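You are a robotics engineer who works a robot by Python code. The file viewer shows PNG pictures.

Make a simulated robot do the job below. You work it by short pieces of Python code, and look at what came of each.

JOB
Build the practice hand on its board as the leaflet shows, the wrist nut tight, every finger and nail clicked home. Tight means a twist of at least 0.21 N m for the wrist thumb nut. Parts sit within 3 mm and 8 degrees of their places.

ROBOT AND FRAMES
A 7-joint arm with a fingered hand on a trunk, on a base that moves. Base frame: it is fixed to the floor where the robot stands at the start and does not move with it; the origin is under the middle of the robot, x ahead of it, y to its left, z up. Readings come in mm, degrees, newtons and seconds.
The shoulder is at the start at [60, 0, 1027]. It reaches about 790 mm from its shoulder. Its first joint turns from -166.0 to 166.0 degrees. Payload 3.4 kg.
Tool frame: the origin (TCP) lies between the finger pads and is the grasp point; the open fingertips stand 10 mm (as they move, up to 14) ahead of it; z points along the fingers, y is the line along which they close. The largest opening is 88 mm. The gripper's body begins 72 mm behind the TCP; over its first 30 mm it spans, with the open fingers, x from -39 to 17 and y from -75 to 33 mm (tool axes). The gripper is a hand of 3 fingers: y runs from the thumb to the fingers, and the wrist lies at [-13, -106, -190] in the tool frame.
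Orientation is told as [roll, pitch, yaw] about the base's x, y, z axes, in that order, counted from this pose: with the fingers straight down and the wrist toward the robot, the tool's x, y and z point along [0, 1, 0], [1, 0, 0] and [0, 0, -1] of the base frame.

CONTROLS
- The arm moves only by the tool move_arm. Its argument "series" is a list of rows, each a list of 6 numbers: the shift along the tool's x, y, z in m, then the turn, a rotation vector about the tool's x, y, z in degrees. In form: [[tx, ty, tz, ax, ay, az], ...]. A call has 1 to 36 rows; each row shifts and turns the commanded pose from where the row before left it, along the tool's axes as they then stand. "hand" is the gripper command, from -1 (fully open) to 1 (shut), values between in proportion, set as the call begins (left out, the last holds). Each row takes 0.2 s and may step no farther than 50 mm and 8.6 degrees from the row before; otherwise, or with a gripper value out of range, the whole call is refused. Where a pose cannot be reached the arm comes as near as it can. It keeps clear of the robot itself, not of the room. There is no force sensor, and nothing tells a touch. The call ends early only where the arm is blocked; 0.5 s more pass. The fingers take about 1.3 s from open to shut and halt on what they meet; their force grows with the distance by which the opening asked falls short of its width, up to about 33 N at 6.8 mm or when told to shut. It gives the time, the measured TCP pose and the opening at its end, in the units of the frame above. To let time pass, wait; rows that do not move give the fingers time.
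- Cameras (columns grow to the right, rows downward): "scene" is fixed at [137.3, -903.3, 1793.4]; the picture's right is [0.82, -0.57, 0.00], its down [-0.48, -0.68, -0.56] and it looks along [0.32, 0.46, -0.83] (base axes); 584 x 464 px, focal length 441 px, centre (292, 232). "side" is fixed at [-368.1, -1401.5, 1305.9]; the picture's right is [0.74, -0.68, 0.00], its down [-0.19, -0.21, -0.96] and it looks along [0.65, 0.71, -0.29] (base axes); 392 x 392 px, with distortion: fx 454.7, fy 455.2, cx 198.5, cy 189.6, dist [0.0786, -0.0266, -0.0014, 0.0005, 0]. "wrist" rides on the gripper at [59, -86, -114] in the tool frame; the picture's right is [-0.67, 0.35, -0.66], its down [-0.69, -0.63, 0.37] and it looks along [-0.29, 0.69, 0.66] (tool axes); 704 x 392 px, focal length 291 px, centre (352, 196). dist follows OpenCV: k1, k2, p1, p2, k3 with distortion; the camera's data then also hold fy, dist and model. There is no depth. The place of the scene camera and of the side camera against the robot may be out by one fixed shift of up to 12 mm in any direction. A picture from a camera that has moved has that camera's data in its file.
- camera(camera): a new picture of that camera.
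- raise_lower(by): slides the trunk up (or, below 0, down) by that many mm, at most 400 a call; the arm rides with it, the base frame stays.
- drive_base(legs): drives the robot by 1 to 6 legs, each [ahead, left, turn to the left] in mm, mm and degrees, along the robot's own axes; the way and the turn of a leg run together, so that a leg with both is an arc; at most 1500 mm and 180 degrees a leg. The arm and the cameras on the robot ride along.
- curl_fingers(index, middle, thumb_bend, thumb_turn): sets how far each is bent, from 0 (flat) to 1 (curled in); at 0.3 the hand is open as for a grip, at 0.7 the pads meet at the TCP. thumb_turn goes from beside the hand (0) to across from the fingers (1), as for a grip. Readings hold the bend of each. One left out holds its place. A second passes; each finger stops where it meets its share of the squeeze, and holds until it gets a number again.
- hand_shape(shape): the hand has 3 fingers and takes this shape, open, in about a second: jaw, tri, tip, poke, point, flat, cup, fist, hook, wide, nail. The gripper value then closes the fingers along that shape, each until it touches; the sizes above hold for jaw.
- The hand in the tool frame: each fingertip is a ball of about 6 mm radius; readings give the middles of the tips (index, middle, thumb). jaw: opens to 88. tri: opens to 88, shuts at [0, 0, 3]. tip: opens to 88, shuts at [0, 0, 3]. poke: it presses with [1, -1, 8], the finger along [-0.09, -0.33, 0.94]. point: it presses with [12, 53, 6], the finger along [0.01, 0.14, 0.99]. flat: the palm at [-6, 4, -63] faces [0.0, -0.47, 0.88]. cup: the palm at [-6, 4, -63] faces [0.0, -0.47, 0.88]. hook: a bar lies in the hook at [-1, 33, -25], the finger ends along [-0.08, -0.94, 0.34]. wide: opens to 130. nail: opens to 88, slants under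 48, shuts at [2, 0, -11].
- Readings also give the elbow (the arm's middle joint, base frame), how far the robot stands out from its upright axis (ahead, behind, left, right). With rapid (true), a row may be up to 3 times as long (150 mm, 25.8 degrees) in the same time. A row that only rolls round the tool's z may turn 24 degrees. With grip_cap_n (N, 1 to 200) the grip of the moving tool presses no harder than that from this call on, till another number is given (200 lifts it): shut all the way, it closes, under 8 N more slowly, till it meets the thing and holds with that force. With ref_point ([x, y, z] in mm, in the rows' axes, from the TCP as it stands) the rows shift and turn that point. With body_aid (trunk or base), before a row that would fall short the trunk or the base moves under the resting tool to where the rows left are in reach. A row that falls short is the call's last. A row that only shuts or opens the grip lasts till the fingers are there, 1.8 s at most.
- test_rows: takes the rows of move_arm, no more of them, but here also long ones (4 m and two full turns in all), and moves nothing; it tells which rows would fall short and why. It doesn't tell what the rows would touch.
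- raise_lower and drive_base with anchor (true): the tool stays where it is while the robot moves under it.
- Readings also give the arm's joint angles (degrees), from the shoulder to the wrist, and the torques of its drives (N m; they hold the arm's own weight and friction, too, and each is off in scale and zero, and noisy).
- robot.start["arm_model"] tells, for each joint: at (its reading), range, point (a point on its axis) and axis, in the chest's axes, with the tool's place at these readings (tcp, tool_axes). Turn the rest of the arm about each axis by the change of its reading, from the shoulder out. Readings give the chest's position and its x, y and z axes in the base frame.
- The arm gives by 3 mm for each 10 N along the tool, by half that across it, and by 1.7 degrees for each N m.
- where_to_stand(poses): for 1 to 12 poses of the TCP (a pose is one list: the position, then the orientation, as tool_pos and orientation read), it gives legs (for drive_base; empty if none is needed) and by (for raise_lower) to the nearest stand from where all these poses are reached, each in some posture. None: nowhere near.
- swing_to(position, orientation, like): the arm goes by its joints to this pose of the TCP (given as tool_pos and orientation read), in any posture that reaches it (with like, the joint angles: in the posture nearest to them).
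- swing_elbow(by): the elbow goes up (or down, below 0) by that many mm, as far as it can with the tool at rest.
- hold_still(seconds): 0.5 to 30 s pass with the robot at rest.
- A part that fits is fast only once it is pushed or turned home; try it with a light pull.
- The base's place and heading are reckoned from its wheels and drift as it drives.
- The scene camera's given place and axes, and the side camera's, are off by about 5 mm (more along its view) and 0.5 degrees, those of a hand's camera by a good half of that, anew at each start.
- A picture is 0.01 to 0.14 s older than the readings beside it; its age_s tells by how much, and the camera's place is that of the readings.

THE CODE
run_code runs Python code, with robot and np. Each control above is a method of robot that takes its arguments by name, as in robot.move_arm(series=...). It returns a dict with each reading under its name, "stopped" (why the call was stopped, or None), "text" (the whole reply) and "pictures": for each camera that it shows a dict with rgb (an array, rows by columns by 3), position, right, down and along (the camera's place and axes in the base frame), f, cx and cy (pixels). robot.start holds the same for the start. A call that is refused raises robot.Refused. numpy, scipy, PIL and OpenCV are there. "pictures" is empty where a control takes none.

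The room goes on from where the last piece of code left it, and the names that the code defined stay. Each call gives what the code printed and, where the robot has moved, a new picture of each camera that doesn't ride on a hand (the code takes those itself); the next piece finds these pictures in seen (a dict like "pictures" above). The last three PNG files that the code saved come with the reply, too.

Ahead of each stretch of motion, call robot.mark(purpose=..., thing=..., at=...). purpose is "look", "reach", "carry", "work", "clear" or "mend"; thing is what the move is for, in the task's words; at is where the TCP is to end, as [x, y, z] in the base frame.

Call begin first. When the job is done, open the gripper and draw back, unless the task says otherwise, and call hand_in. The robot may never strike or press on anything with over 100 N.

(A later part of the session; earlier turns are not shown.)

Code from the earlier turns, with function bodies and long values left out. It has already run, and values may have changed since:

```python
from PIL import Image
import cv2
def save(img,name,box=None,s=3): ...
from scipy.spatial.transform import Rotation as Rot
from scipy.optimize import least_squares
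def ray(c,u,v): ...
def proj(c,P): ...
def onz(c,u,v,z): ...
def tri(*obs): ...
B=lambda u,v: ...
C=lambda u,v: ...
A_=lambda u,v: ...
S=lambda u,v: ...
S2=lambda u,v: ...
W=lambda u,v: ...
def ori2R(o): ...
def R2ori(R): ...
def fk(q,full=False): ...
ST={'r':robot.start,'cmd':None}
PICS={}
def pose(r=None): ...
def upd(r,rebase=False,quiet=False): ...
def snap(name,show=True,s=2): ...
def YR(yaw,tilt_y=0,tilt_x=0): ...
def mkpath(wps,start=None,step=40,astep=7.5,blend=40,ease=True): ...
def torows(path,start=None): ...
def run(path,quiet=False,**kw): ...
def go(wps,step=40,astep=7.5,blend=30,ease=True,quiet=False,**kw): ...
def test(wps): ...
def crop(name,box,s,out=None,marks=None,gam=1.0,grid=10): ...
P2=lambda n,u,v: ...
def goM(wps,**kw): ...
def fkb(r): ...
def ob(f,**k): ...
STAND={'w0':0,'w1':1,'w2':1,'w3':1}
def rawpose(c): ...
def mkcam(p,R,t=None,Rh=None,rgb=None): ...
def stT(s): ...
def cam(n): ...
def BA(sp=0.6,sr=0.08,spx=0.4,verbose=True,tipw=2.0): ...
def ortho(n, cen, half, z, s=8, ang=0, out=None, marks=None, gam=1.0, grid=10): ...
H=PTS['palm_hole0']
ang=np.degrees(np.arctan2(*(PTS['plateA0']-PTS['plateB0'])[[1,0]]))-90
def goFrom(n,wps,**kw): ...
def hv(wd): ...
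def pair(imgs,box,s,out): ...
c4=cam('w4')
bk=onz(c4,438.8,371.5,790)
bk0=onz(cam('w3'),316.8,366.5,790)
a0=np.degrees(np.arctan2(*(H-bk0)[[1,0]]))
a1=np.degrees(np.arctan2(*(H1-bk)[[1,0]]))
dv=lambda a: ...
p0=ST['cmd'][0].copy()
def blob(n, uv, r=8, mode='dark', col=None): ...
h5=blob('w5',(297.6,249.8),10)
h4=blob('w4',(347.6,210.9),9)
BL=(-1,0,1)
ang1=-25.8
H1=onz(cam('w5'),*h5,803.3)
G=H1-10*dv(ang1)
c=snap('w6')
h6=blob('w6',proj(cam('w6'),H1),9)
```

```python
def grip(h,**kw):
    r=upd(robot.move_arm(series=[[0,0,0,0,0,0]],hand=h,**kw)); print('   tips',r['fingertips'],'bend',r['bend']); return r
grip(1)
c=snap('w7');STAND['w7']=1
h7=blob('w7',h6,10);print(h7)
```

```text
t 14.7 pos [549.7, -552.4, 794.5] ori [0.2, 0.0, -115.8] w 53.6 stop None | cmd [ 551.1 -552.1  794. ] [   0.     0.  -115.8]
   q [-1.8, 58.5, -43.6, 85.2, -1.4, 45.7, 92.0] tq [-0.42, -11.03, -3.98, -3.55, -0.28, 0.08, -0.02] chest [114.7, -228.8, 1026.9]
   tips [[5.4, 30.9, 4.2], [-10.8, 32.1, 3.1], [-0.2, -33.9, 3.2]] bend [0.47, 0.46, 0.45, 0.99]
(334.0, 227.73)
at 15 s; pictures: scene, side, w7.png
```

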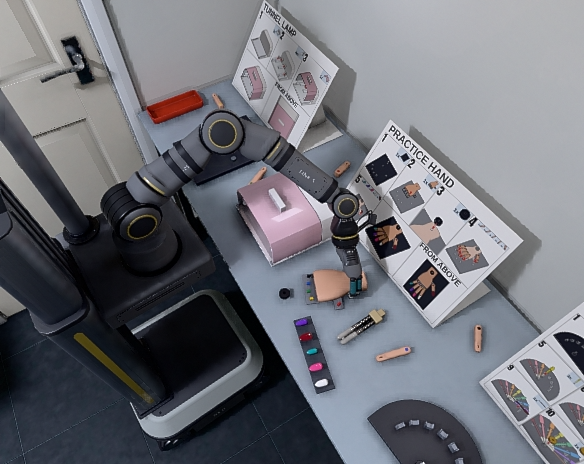

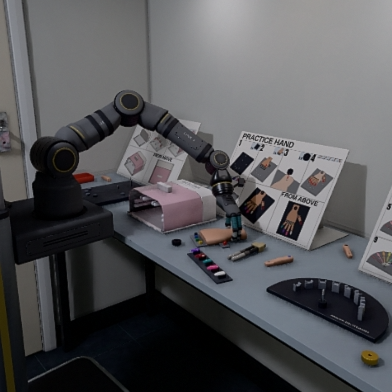

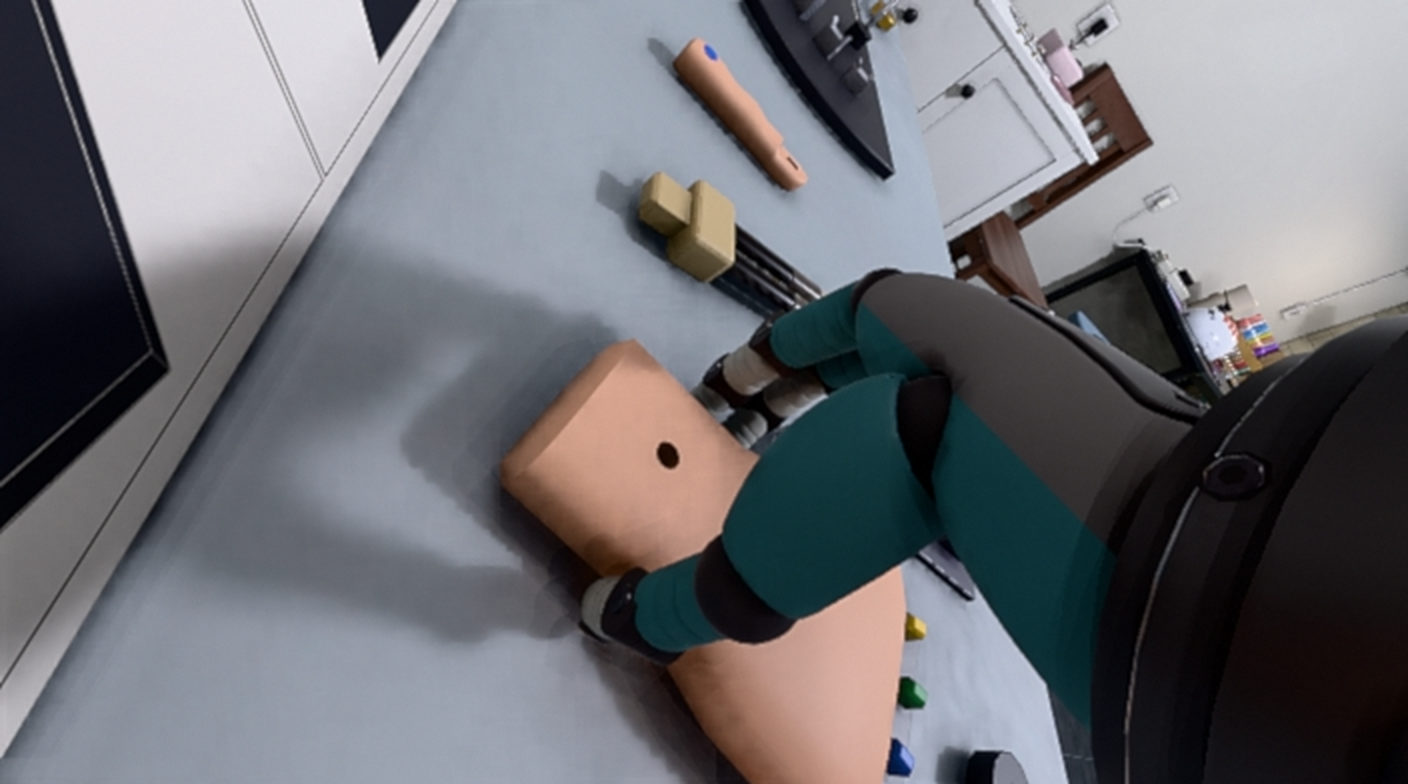

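```python
robot.mark(purpose='carry',thing='palm of the practice hand',at=[595,45,815])
p0=ST['cmd'][0].copy()
go([(p0+[0,0,30],ST['cmd'][1]),([535,-520,905],YR(-112))],step=25,blend=20)
c=snap('w8');STAND['w8']=1
h8=blob('w8',h7,10);print(h8,ST['r']['fingertips'])
```

```text
t 16.6 pos [532.2, -520.7, 905.9] ori [0.2, 0.1, -112.7] w 39.1 stop None | cmd [ 535. -520.  905.] [   0.    0. -112.]
   q [-12.5, 38.3, -50.6, 95.8, -9.9, 52.8, 88.6] tq [0.07, -9.58, -3.55, -5.14, -0.58, 0.12, -0.03] chest [114.6, -228.8, 1026.8]
(339.09, 228.35) [[3.5, 29.6, 3.1], [-8.7, 30.5, 3.4], [0.8, -30.2, 3.1]]
at 17 s; pictures: scene, side, w8.png
```

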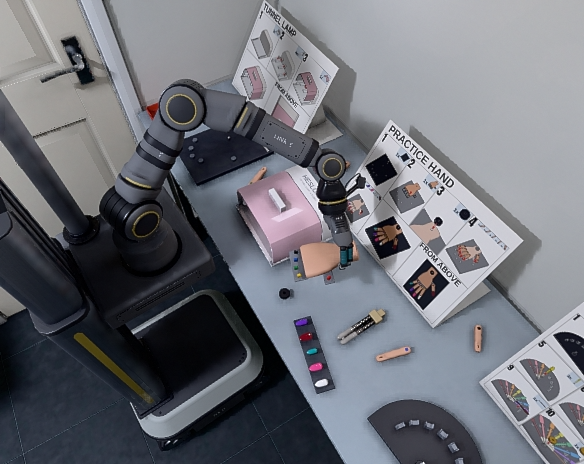

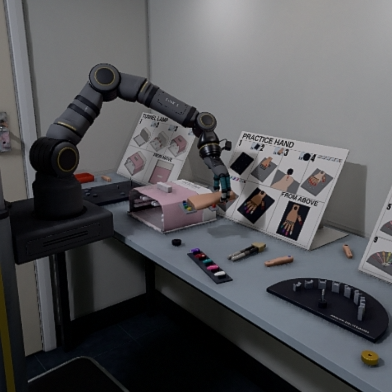

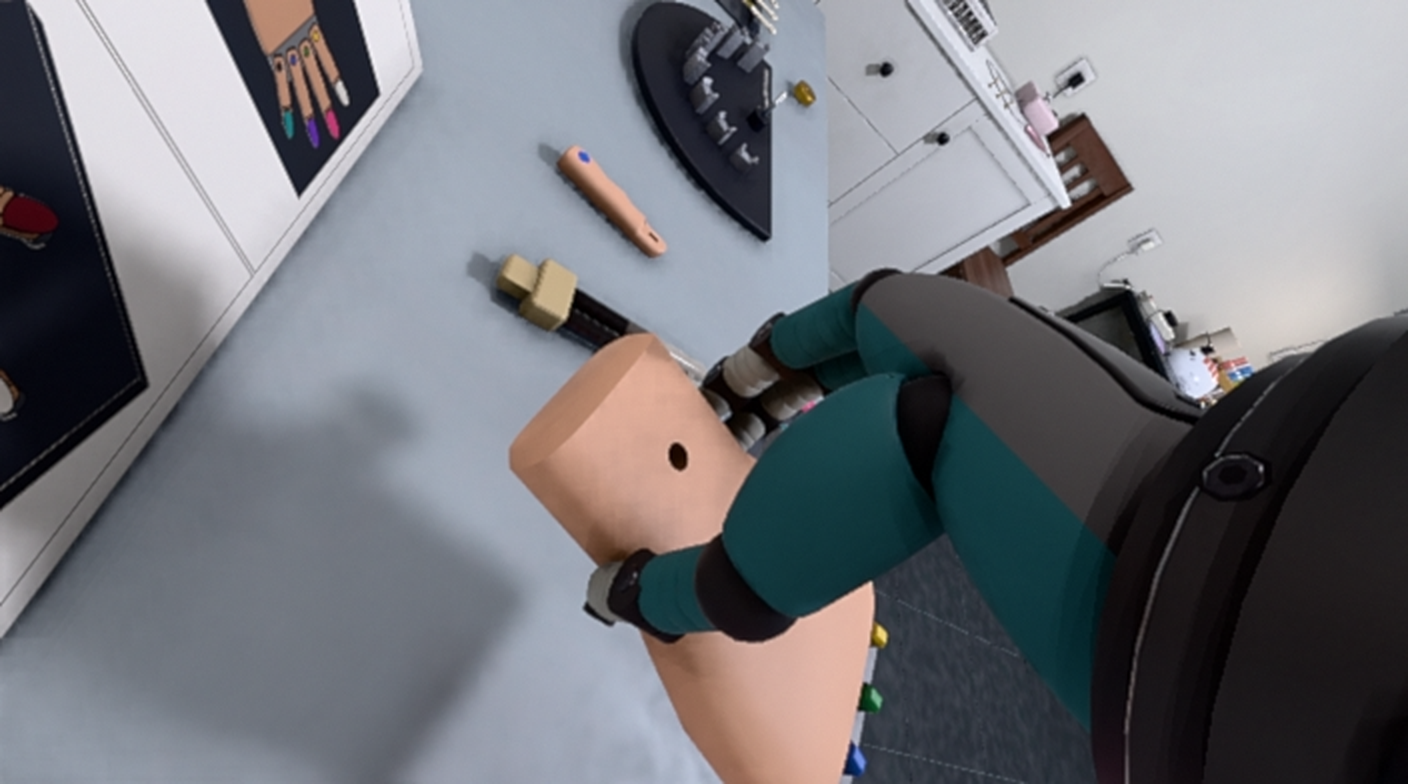

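```python
pair([PICS['w7']['rgb'],PICS['w8']['rgb']],(400,280,480,392),9,'a.png')
pair([PICS['w7']['rgb'],PICS['w8']['rgb']],(240,160,400,340),5,'b.png')
a=crop(seen['side'],(170,170,250,230),9);b=crop(seen['scene'],(285,225,370,295),9)
o=Image.new('RGB',(a.width+b.width,b.height));o.paste(a,(0,0));o.paste(b,(a.width,0));o.save('c.png')
print(ST['r']['text'])
```

```text
time_s: 16.6
tool_pos: [532.2, -520.7, 905.9]
orientation: [0.2, 0.1, -112.7]
width: 39.1
shape: jaw
bend: [0.49, 0.49, 0.55, 0.99]
fingertips: [[3.5, 29.6, 3.1], [-8.7, 30.5, 3.4], [0.8, -30.2, 3.1]]
joint angles: [-12.5, 38.3, -50.6, 95.8, -9.9, 52.8, 88.6]
joint torques: [0.07, -9.58, -3.55, -5.14, -0.58, 0.12, -0.03]
elbow: [354.7, -217.7, 1217.4]
joints allow a turn about the tool's z of: [80.0, -60.0]
trunk travel left (down, up): [-500.0, 90.0]
robot x, y, heading: [112.6, -232.6, 0.2]
stands out: [531.0, 277.0, 273.0, 343.0]
chest position: [114.6, -228.8, 1026.8]
chest axes: [[1.0, 0.0022, 0.0001], [-0.0022, 1.0, -0.0001], [-0.0001, 0.0001, 1.0]]
at 17 s; pictures: a.png, b.png, c.png
```

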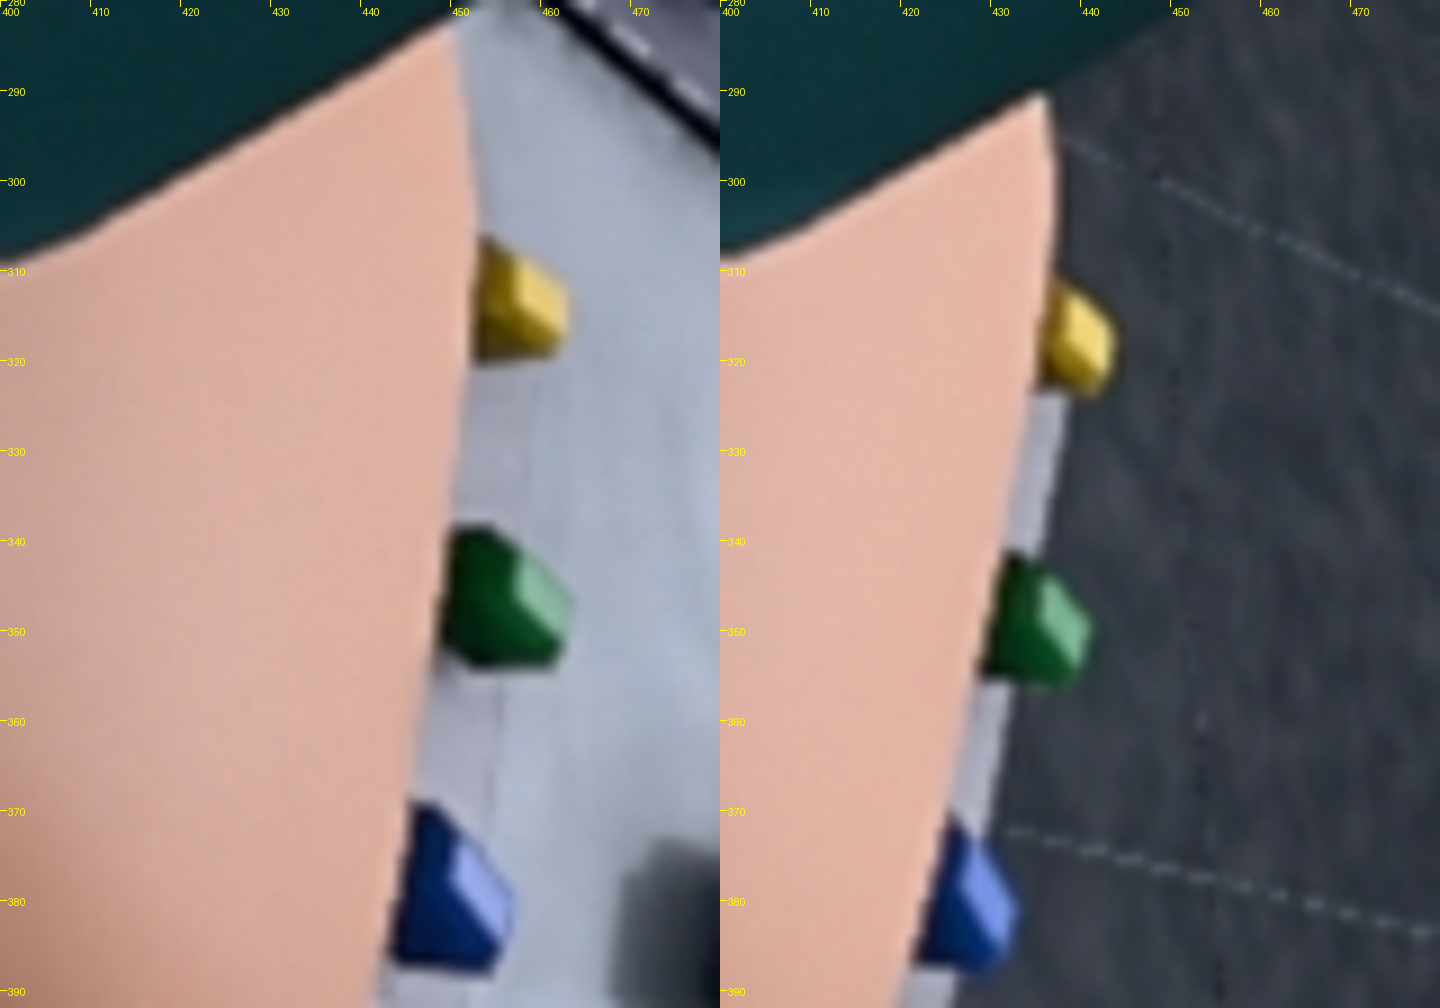

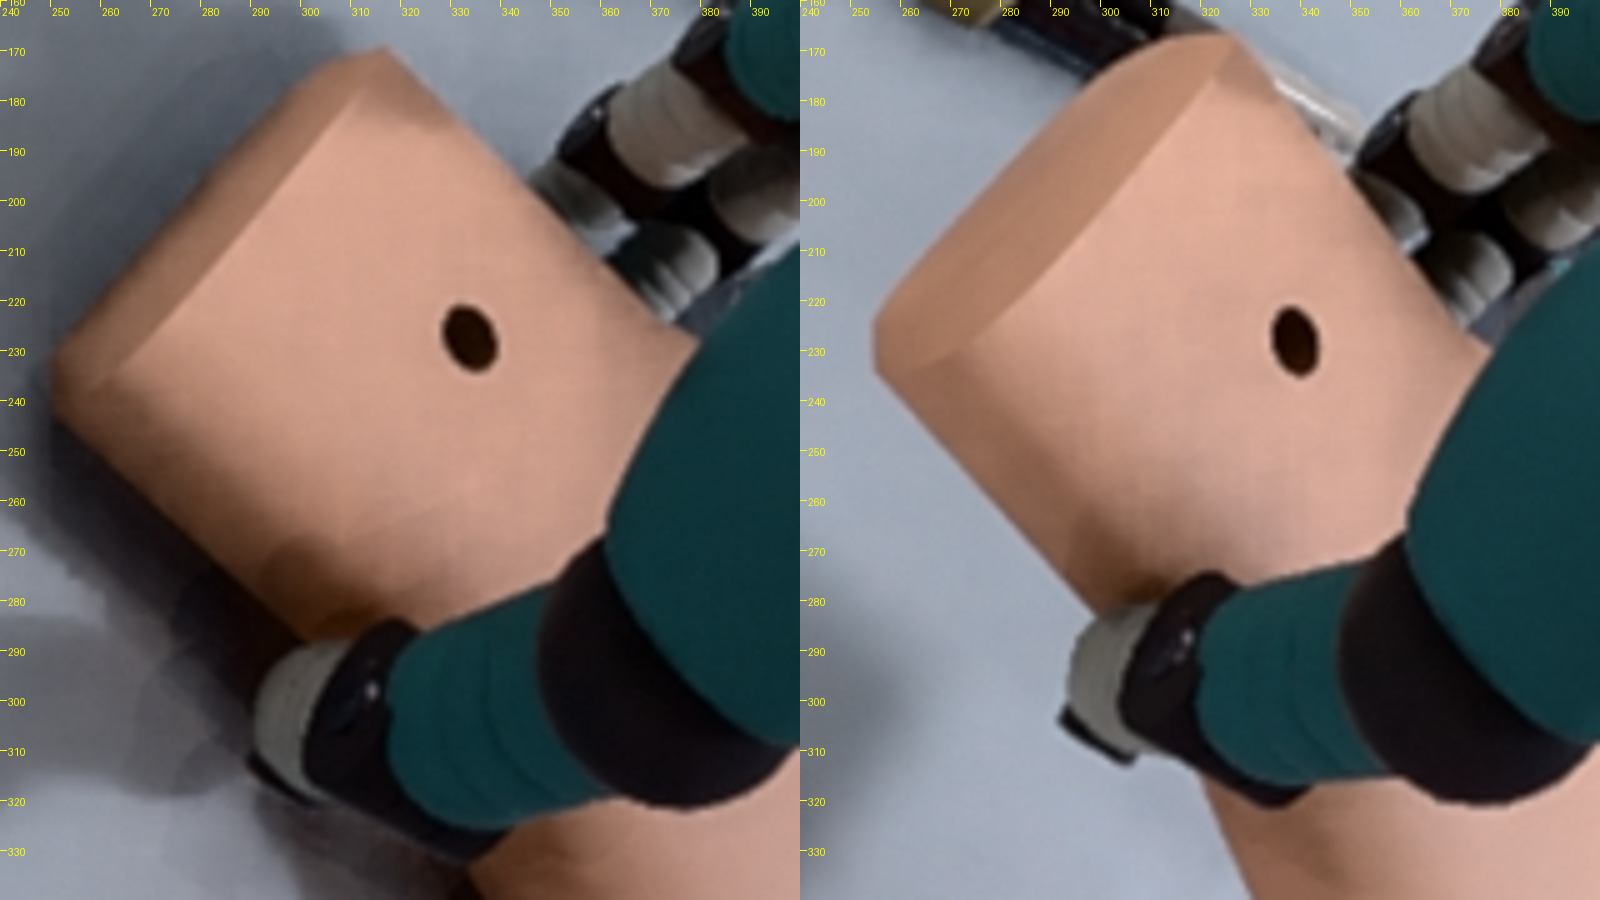

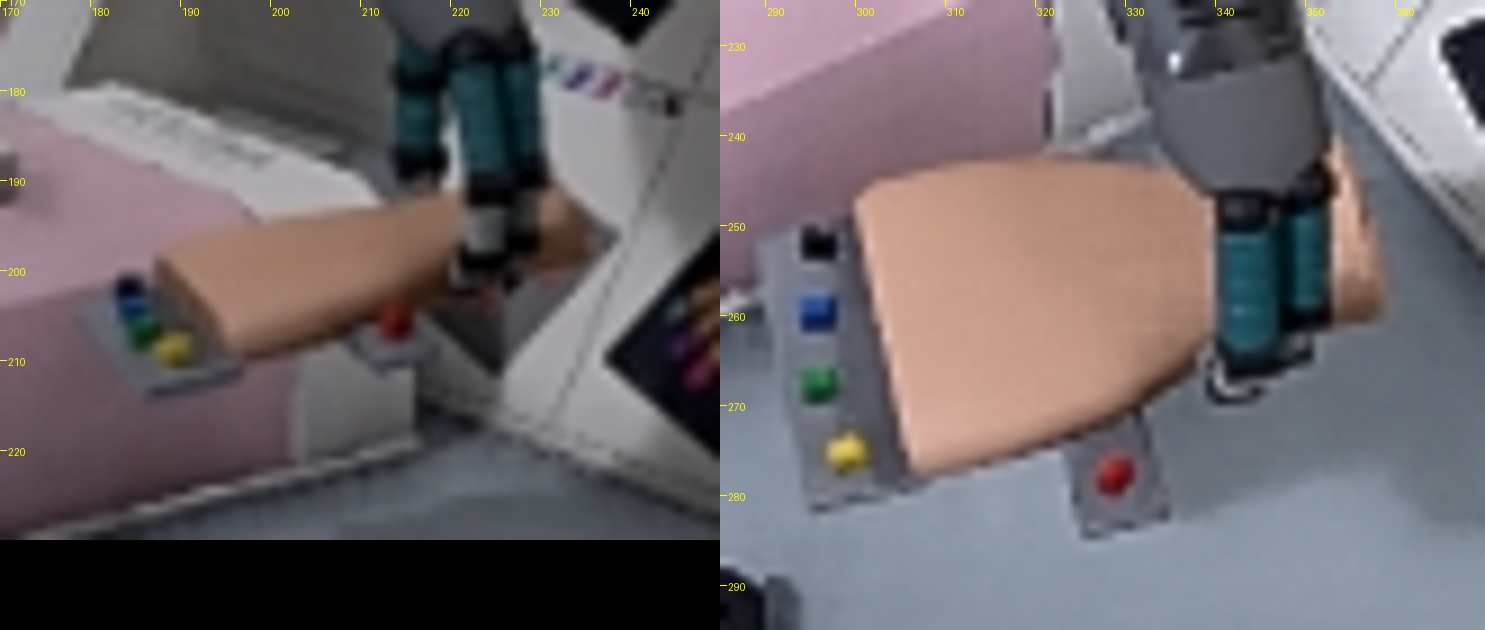

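```python
def rays(c,uv):
    uv=np.asarray(uv,float);d=c['along']+((uv[:,:1]-c['cx'])/c['f'])*c['right']+((uv[:,1:]-c['cy'])/c['f'])*c['down']
    return d/np.linalg.norm(d,axis=1)[:,None]
def chroma(n,kind='skin'):
    a=np.asarray(PICS[n]['rgb']).astype(np.float32)
    return (a[...,0]-a[...,2])/(a.sum(-1)+30)
def contour(n,seed,thr=0.045,excl=(),step=3,box=None,g=None):
    # sub-pixel outline of the skin-coloured blob at seed; the edge is put at the steepest colour change
    a=np.asarray(PICS[n]['rgb']).astype(np.float32)
    g=chroma(n) if g is None else g
    gs=cv2.GaussianBlur(g,(0,0),0.6)
    m=(gs>thr).astype(np.uint8);nl,lab=cv2.connectedComponents(m);m=(lab==lab[int(seed[1]),int(seed[0])]).astype(np.uint8)
    cs=max(cv2.findContours(m,cv2.RETR_EXTERNAL,cv2.CHAIN_APPROX_NONE)[0],key=len)[:,0].astype(float)+0.5
    from scipy.ndimage import gaussian_filter1d,map_coordinates
    sm=gaussian_filter1d(cs,1.5,axis=0,mode='wrap');t=np.roll(sm,-1,0)-np.roll(sm,1,0);t/=np.linalg.norm(t,axis=1)[:,None]+1e-9
    nn=np.c_[-t[:,1],t[:,0]]
    if ((sm-sm.mean(0))*nn).sum()<0: nn=-nn
    s=np.linspace(-2.5,2.5,21);out=[]
    for p,k in zip(sm[::step],nn[::step]):
        if p[0]<3 or p[1]<3 or p[0]>701 or p[1]>389: continue
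        if box and not(box[0]<p[0]<box[2] and box[1]<p[1]<box[3]): continue
        if any(cv2.pointPolygonTest(np.array(e,np.float32),(float(p[0]),float(p[1])),False)>=0 for e in excl): continue
        q=p+s[:,None]*k-0.5
        pr=np.stack([map_coordinates(a[...,i],[q[:,1],q[:,0]],order=1) for i in range(3)],-1)
        d=pr[0]-pr[-1]
        if np.linalg.norm(d)<15: continue
        al=np.clip((pr-pr[-1])@d/(d@d),0,1)
        out.append(p+k*(-2.5+np.trapezoid(al,s) if hasattr(np,'trapezoid') else -2.5+np.trapz(al,s)))
    return np.array(out)
HANDP=[(338,190),(385,140),(445,125),(704,150),(704,392),(540,392),(470,272),(395,315),(335,350),(290,368),(268,360),(268,320),(300,270),(345,268),(356,240),(356,218)]
CT={}
for n,seed in dict(w1=(290,130),w2=(170,150),w3=(230,260),w5=(280,240),w6=(310,220),w7=(310,220),w8=(315,220)).items():
    CT[n]=contour(n,seed,excl=[HANDP])
    if n in('w5','w6','w7','w8'): CT[n]=np.r_[CT[n],contour(n,(390,350),excl=[HANDP])]
crop('w8',(240,150,480,392),5,'a.png',marks=[CT['w8']]);crop('w2',(60,75,260,255),6,'b.png',marks=[CT['w2']]);crop('w3',(140,165,360,392),5,'c.png',marks=[CT['w3']])
```

```text
at 17 s; pictures: a.png, b.png, c.png
```

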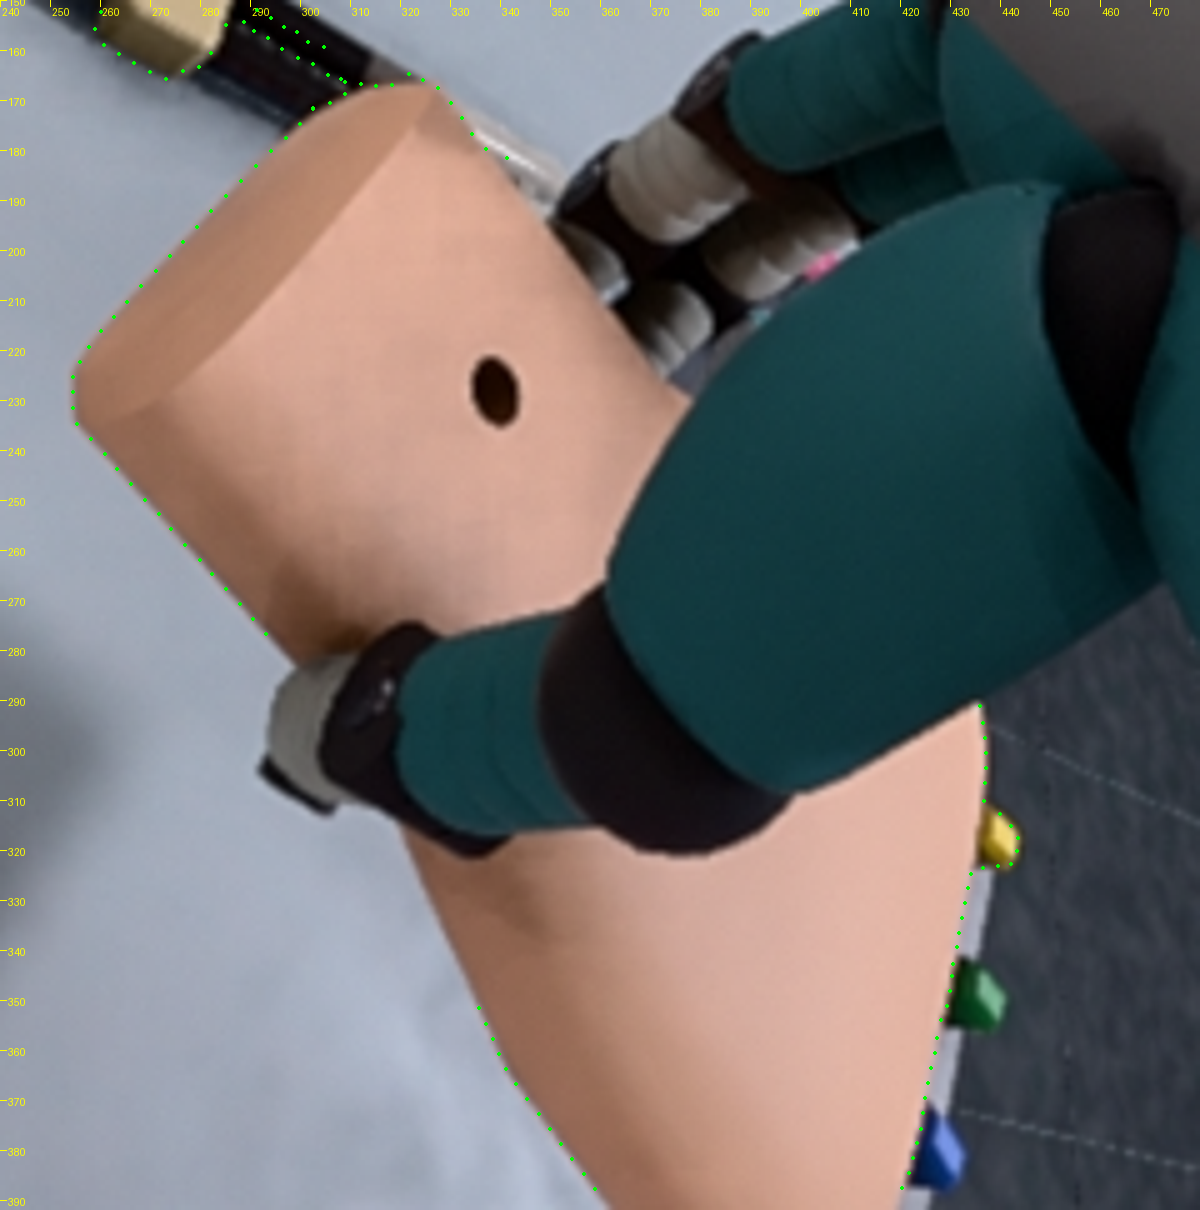

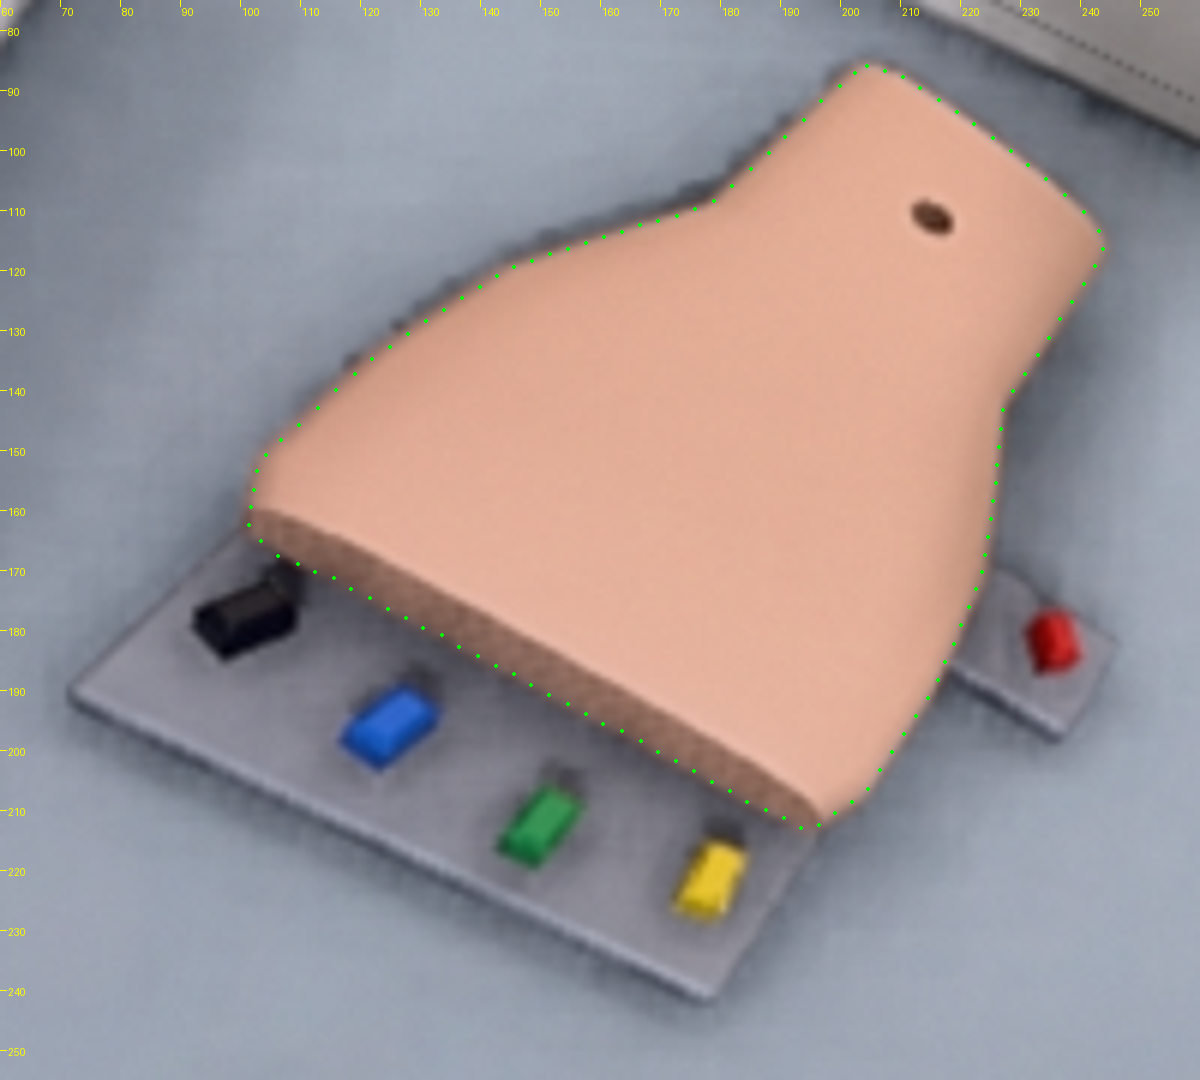

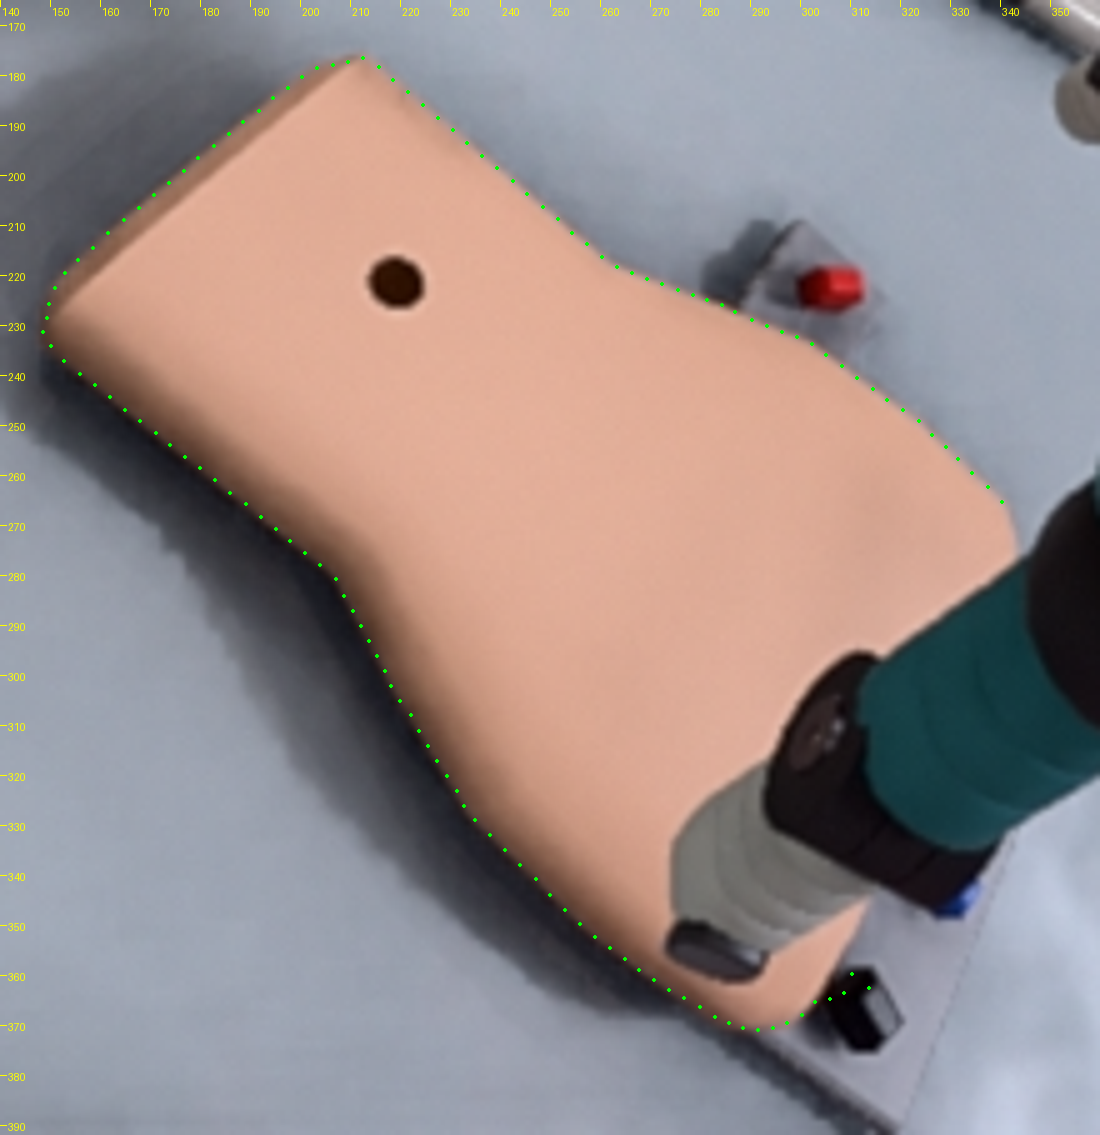

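```python
from scipy.spatial import ConvexHull
TH=np.linspace(0,2*np.pi,40,endpoint=False)
def ring(x,a,zc,b,n,n2=None):
    c,s=np.cos(TH),np.sin(TH);e=np.where(s>=0,2/n,2/(n2 or n))
    return np.c_[np.full(len(TH),x),a*np.sign(c)*np.abs(c)**e,zc+b*np.sign(s)*np.abs(s)**e]
def sil(c,rings,R,t,pts):
    pr=[proj(c,r@R.T+t) for r in rings];best=np.full(len(pts),1e9)
    for a,b in zip(pr[:-1],pr[1:]):
        eq=ConvexHull(np.r_[a,b]).equations
        best=np.minimum(best,(pts@eq[:,:2].T+eq[:,2]).max(1))
    return best
Rz=lambda a:Rot.from_euler('z',a,degrees=True).as_matrix()
STAND['w7']=1
ob('blue_dot0',w6=blob('w6',(356,26),6,'col',BL),w7=blob('w7',(356,26),6,'col',BL),w8=blob('w8',(292,78),5,'col',BL))
ob('blue_slot0',w6=blob('w6',(396.5,81),5),w7=blob('w7',(396.5,81),5),w8=blob('w8',(326.5,119),4))
ob('lf4',w6=(86.5,185),w7=(85,184.7),w8=(74,192.5));ob('lf1',w6=(191,31),w8=(150,99.5));ob('lf2',w8=(191,47.5));ob('palm_hole1',w6=h6)
BA(verbose=['lf','blue','palm'])
PEGO={'k':dict(w2=(100.8,175.5),w3=(315.6,366.4),w4=(440,371.4)),'b':dict(w2=(125.8,194.7),w4=(446.4,345),w7=(453.6,379.2)),
 'g':dict(w2=(150.5,211.3),w4=(451.6,320.6),w7=(460.3,347)),'y':dict(w2=(179,220.3),w4=(451.6,294.4),w7=(460.4,313.6)),'r':dict(w2=(235.8,180),w3=(309.6,221.4)),
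 'h':dict(w1=(315.9,120.2),w2=(215.4,111.3),w3=(219.3,221.5),w4=(347.6,210.9),w5=h5,w6=h6,w7=h7)}
grp=dict(w1=0,w2=0,w3=0,w4=1,w5=1,w6=1,w7=2)
sec0=np.array([[-104,40,-13,10],[-97,43,-12,12],[-75,43,-12,12],[-50,40,-12,12],[-20,28,-12,12],[27,26,-12,12]],float)
peg0=np.array([[-116,31,-12],[-120,11,-12],[-122,-10,-12],[-118,-32,-12],[-50,-54,-12]],float)
def prings(x): return [ring(*s,x[24],x[25]) for s in x[:24].reshape(6,4)]
x0=np.r_[sec0.ravel(),3,3,peg0.ravel(),[581,-530,-23,560,-556,-26,560,-556,-24.5],803.5]
def resp(x):
    rg=prings(x);pg=dict(zip('kbgyr',x[26:41].reshape(5,3)));pg['h']=np.zeros(3);ps=x[41:50].reshape(3,3);r=[]
    for n,g in grp.items():
        R=Rz(ps[g,2]);t=np.r_[ps[g,:2],x[50]]
        if n in CT: r.append(sil(cam(n),rg,R,t,CT[n])/0.6)
        for k,o in PEGO.items():
            if n in o: r.append((proj(cam(n),R@pg[k]+t)-o[n])/0.3)
    r.append((x[:26]-x0[:26])/3);r.append((x[26:41].reshape(5,3)[:,2]-x[28:41:3].mean())/0.2)
    return np.concatenate(r)
s=least_squares(resp,x0,loss='cauchy',f_scale=1.5,diff_step=None,max_nfev=40)
xp=s.x;print(xp[:24].reshape(6,4),xp[24:26],xp[26:41].reshape(5,3),xp[41:50].reshape(3,3),xp[50],np.median(np.abs(s.fun)),sep='\n')
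PRINGS=prings(xp);PEG=dict(zip('kbgyr',xp[26:41].reshape(5,3)));PEG['h']=np.zeros(3)
TC0=lambda:mkcam(np.zeros(3),np.eye(3))
def fitpose(c,rings,ct,pts,R0_,t0,prior=(20,20),wp=0.3):
    def res(x):
        R=Rot.from_rotvec(np.radians(x[3:])).as_matrix()@R0_;t=t0+x[:3]
        r=[sil(c,rings,R,t,ct)/0.6] if ct is not None else []
        r+=[(proj(c,R@P+t)-uv)/wp for P,uv in pts]
        return np.concatenate(r+[x[:3]/prior[0],x[3:]/prior[1]])
    s=least_squares(res,np.zeros(6),loss='soft_l1',f_scale=1.5)
    s=least_squares(res,s.x,loss='cauchy',f_scale=1.5)
    with np.printoptions(precision=2): print('fit d',s.x,'sd',np.sqrt(np.diag(np.linalg.inv(s.jac.T@s.jac))),'med',round(np.median(np.abs(s.fun)),2))
    return Rot.from_rotvec(np.radians(s.x[3:])).as_matrix()@R0_,t0+s.x[:3]
c7=cam('w7');R7=c7['tR'].T@Rz(xp[49]);t7=c7['tR'].T@(np.r_[xp[47:49],xp[50]]-c7['tp']);print(t7)
Rh,th=fitpose(TC0(),PRINGS,CT['w8'],[(PEG['h'],h8),(PEG['y'],(440.8,317.2)),(PEG['g'],(438.2,349)),(PEG['b'],(429.8,380.3))],R7,t7)
print(th,Rot.from_matrix(Rh@np.diag([1,-1,-1])).as_rotvec(degrees=True))
```

```text
HE dt [-2.34 -0.71 -0.95] +- [0.84 0.89 1.18] dr [0.12 0.04 0.01] +- [0.14 0.12 0.19] cost 31.8 stands {}
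  w1 [ 0.4   0.25  0.24  0.02 -0.03  0.02]
  w2 [-0.39 -0.08 -0.04 -0.01  0.02  0.04]
  w3 [-0.69 -0.    0.59 -0.08  0.02  0.07]
  w4 [-0.21  0.32  0.1   0.02 -0.03 -0.01]
  w5 [ 0.52 -0.11 -0.42  0.    0.03 -0.01]
  w6 [ 0.43 -0.28 -0.19  0.03  0.02 -0.1 ]
  w7 [ 0.13 -0.34 -0.12  0.02 -0.05 -0.06]
  w8 [-0.22  0.24 -0.12  0.01 -0.02  0.03]
  palm_hole0 [ 580.75 -530.06  803.3 ] {'w1': 0.2, 'w2': 0.3, 'w3': 0.3}
  lf1 [ 645.94 -637.26  795.38] {'w2': 0.1, 'w3': 0.4, 'w1': 0.5, 'w4': 0.3, 'w5': 0.2, 'w6': 0.6, 'w8': 0.4}
  lf2 [ 641.68 -713.17  795.36] {'w2': 0.1, 'w3': 0.1, 'w5': 0.2, 'w8': 0.4}
  lf3 [ 695.88 -590.74  872.57] {'w1': 0.4, 'w2': 0.2}
  blue_slot0 [ 484.1  -741.24  792.34] {'w2': 0.4, 'w3': 0.5, 'w4': 0.2, 'w5': 0.9, 'w6': 0.2, 'w7': 1.1, 'w8': 0.7}
  lf4 [ 651.7  -546.81  795.98] {'w1': 0.5, 'w2': 0.4, 'w3': 0.5, 'w5': 0.2, 'w6': 0.4, 'w7': 0.1, 'w8': 0.4}
  lf5 [ 665.08 -461.54  818.16] {'w1': 0.2, 'w2': 0.1}
  lf6 [ 698.98 -640.56  882.64] {'w1': 0.1, 'w2': 0.1}
  palm_hole1 [ 560.47 -556.11  804.04] {'w4': 0.3, 'w5': 0.3, 'w6': 0.1}
  blue_dot0 [ 542.41 -761.38  797.21] {'w3': 0.2, 'w4': 0.7, 'w5': 0.5, 'w6': 0.2, 'w7': 0.6, 'w8': 0.3}
[[-104.9   34.    -7.1    2.7]
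 [ -99.2   42.1  -12.3    8.2]
 [ -76.8   42.5  -13.7   10.6]
 [ -52.1   39.   -13.2   11.2]
 [ -20.2   26.3  -13.5   10.5]
 [  26.5   24.6  -13.6   11.3]]
[8.4 5.2]
[[-113.9   31.7   -8. ]
 [-118.5   10.9   -8. ]
 [-121.4  -10.2   -8. ]
 [-117.3  -31.5   -8. ]
 [ -52.4  -54.3   -7.9]]
[[ 580.7 -530.3  -22.9]
 [ 559.8 -556.6  -25.9]
 [ 558.9 -558.2  -27.5]]
803.0748012941898
0.4689955656877073
[10.7  1.6 -8.4]
fit d [ 29.    15.81  10.02  18.54 -11.69  17.86] sd [0.39 0.36 0.33 0.41 0.29 0.38] med 6.53
[39.7 17.4  1.6] [ 18.4 -12.2  19.5]
at 17 s; pictures: none, as the robot has not moved
```

```python
def curved(c,P,pts):
    q=proj(c,P);a=q;b=np.roll(q,-1,0);ab=b-a
    t=np.clip(((pts[:,None]-a)*ab).sum(-1)/((ab*ab).sum(-1)+1e-9),0,1);d=pts[:,None]-(a+t[...,None]*ab)
    k=np.linalg.norm(d,axis=-1).argmin(1);i=np.arange(len(pts));nn=np.c_[-ab[k,1],ab[k,0]];nn/=np.linalg.norm(nn,axis=1)[:,None]
    return (d[i,k]*nn).sum(1)
E7=np.array([(340,125),(250,228),(170,318),(120,368),(90,393),(372,82)])/5+[240,160]
E8=(np.array([(1205,92),(1130,180),(1040,280),(975,342),(935,362),(895,373)])-[800,0])/5+[240,160]
def prings(x): return [ring(*s,x[24],x[25]) for s in x[:24].reshape(6,4)]
x0[26:]=xp[26:]
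for n in CT:
    if n in grp:
        ps=x0[41:50].reshape(3,3)[grp[n]];d=sil(cam(n),prings(x0),Rz(ps[2]),np.r_[ps[:2],x0[50]],CT[n]);CT[n]=CT[n][np.abs(d)<6]
def resp2(x):
    ps=x[47:50];return np.r_[resp(x),curved(cam('w7'),prings(x)[-1]@Rz(ps[2]).T+np.r_[ps[:2],x[50]],E7)/0.3,(x[24:26]-3)/0.5]
s=least_squares(resp2,x0,loss='soft_l1',f_scale=1.0,max_nfev=40)
xp=s.x;print(xp[:24].reshape(6,4),xp[24:26],xp[26:41].reshape(5,3),xp[41:50].reshape(3,3),xp[50],np.median(np.abs(s.fun)),sep='\n')
PRINGS=prings(xp);PEG=dict(zip('kbgyr',xp[26:41].reshape(5,3)));PEG['h']=np.zeros(3)
R7=c7['tR'].T@Rz(xp[49]);t7=c7['tR'].T@(np.r_[xp[47:49],xp[50]]-c7['tp']);print(t7)
def palm_in_hand(n,pts,R,t):
    R,t=fitpose(TC0(),PRINGS,None,pts,R,t,prior=(3,8))
    ct=np.r_[contour(n,(315,220),excl=[HANDP]),contour(n,(390,350),excl=[HANDP])]
    ct=ct[np.abs(sil(TC0(),PRINGS,R,t,ct))<3]
    R,t=fitpose(TC0(),PRINGS,ct,pts,R,t)
    with np.printoptions(precision=2): print('hole top in tool',t,'rot',Rot.from_matrix(R@np.diag([1,-1,-1])).as_rotvec(degrees=True),[np.round(proj(TC0(),R@P+t)-uv,1).tolist() for P,uv in pts])
    return R,t
Rh,th=palm_in_hand('w8',[(PEG['h'],h8),(PEG['y'],(440.8,317.2)),(PEG['g'],(438.2,349)),(PEG['b'],(429.8,380.3))],R7,t7)
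crop('w8',(240,150,480,392),5,'a.png',marks=[proj(TC0(),r@Rh.T+th) for r in PRINGS])
```

```text
[[-105.3   34.4   -7.1    2.4]
 [ -99.3   42.3  -12.7    9.6]
 [ -77.2   42.6  -15.    14.8]
 [ -52.3   39.6  -13.8   13. ]
 [ -20.3   26.6  -14.3   13.1]
 [  26.1   24.8  -14.4   13.7]]
[5.5 3.1]
[[-114.    31.7   -8.1]
 [-118.6   11.    -8.2]
 [-121.5  -10.1   -8.2]
 [-117.5  -31.4   -8.1]
 [ -52.6  -54.1   -8. ]]
[[ 580.8 -530.3  -22.9]
 [ 559.9 -556.6  -25.9]
 [ 558.8 -558.   -27.4]]
803.1287686598456
0.5354680925373856
[10.6  1.5 -8.5]
fit d [-0.08 -2.32 -5.13 -1.13  9.38  0.39] sd [0.68 1.24 1.49 0.45 0.41 0.32] med 0.27
fit d [-1.41  2.49  2.85  0.22 -0.77  0.5 ] sd [0.1  0.33 0.33 0.26 0.15 0.14] med 0.4
hole top in tool [  9.08   1.67 -10.74] rot [-0.84  8.37  2.4 ] [[0.2, 0.0], [0.3, -0.0], [0.1, -0.1], [0.4, -1.4]]
at 17 s; pictures: a.png
```

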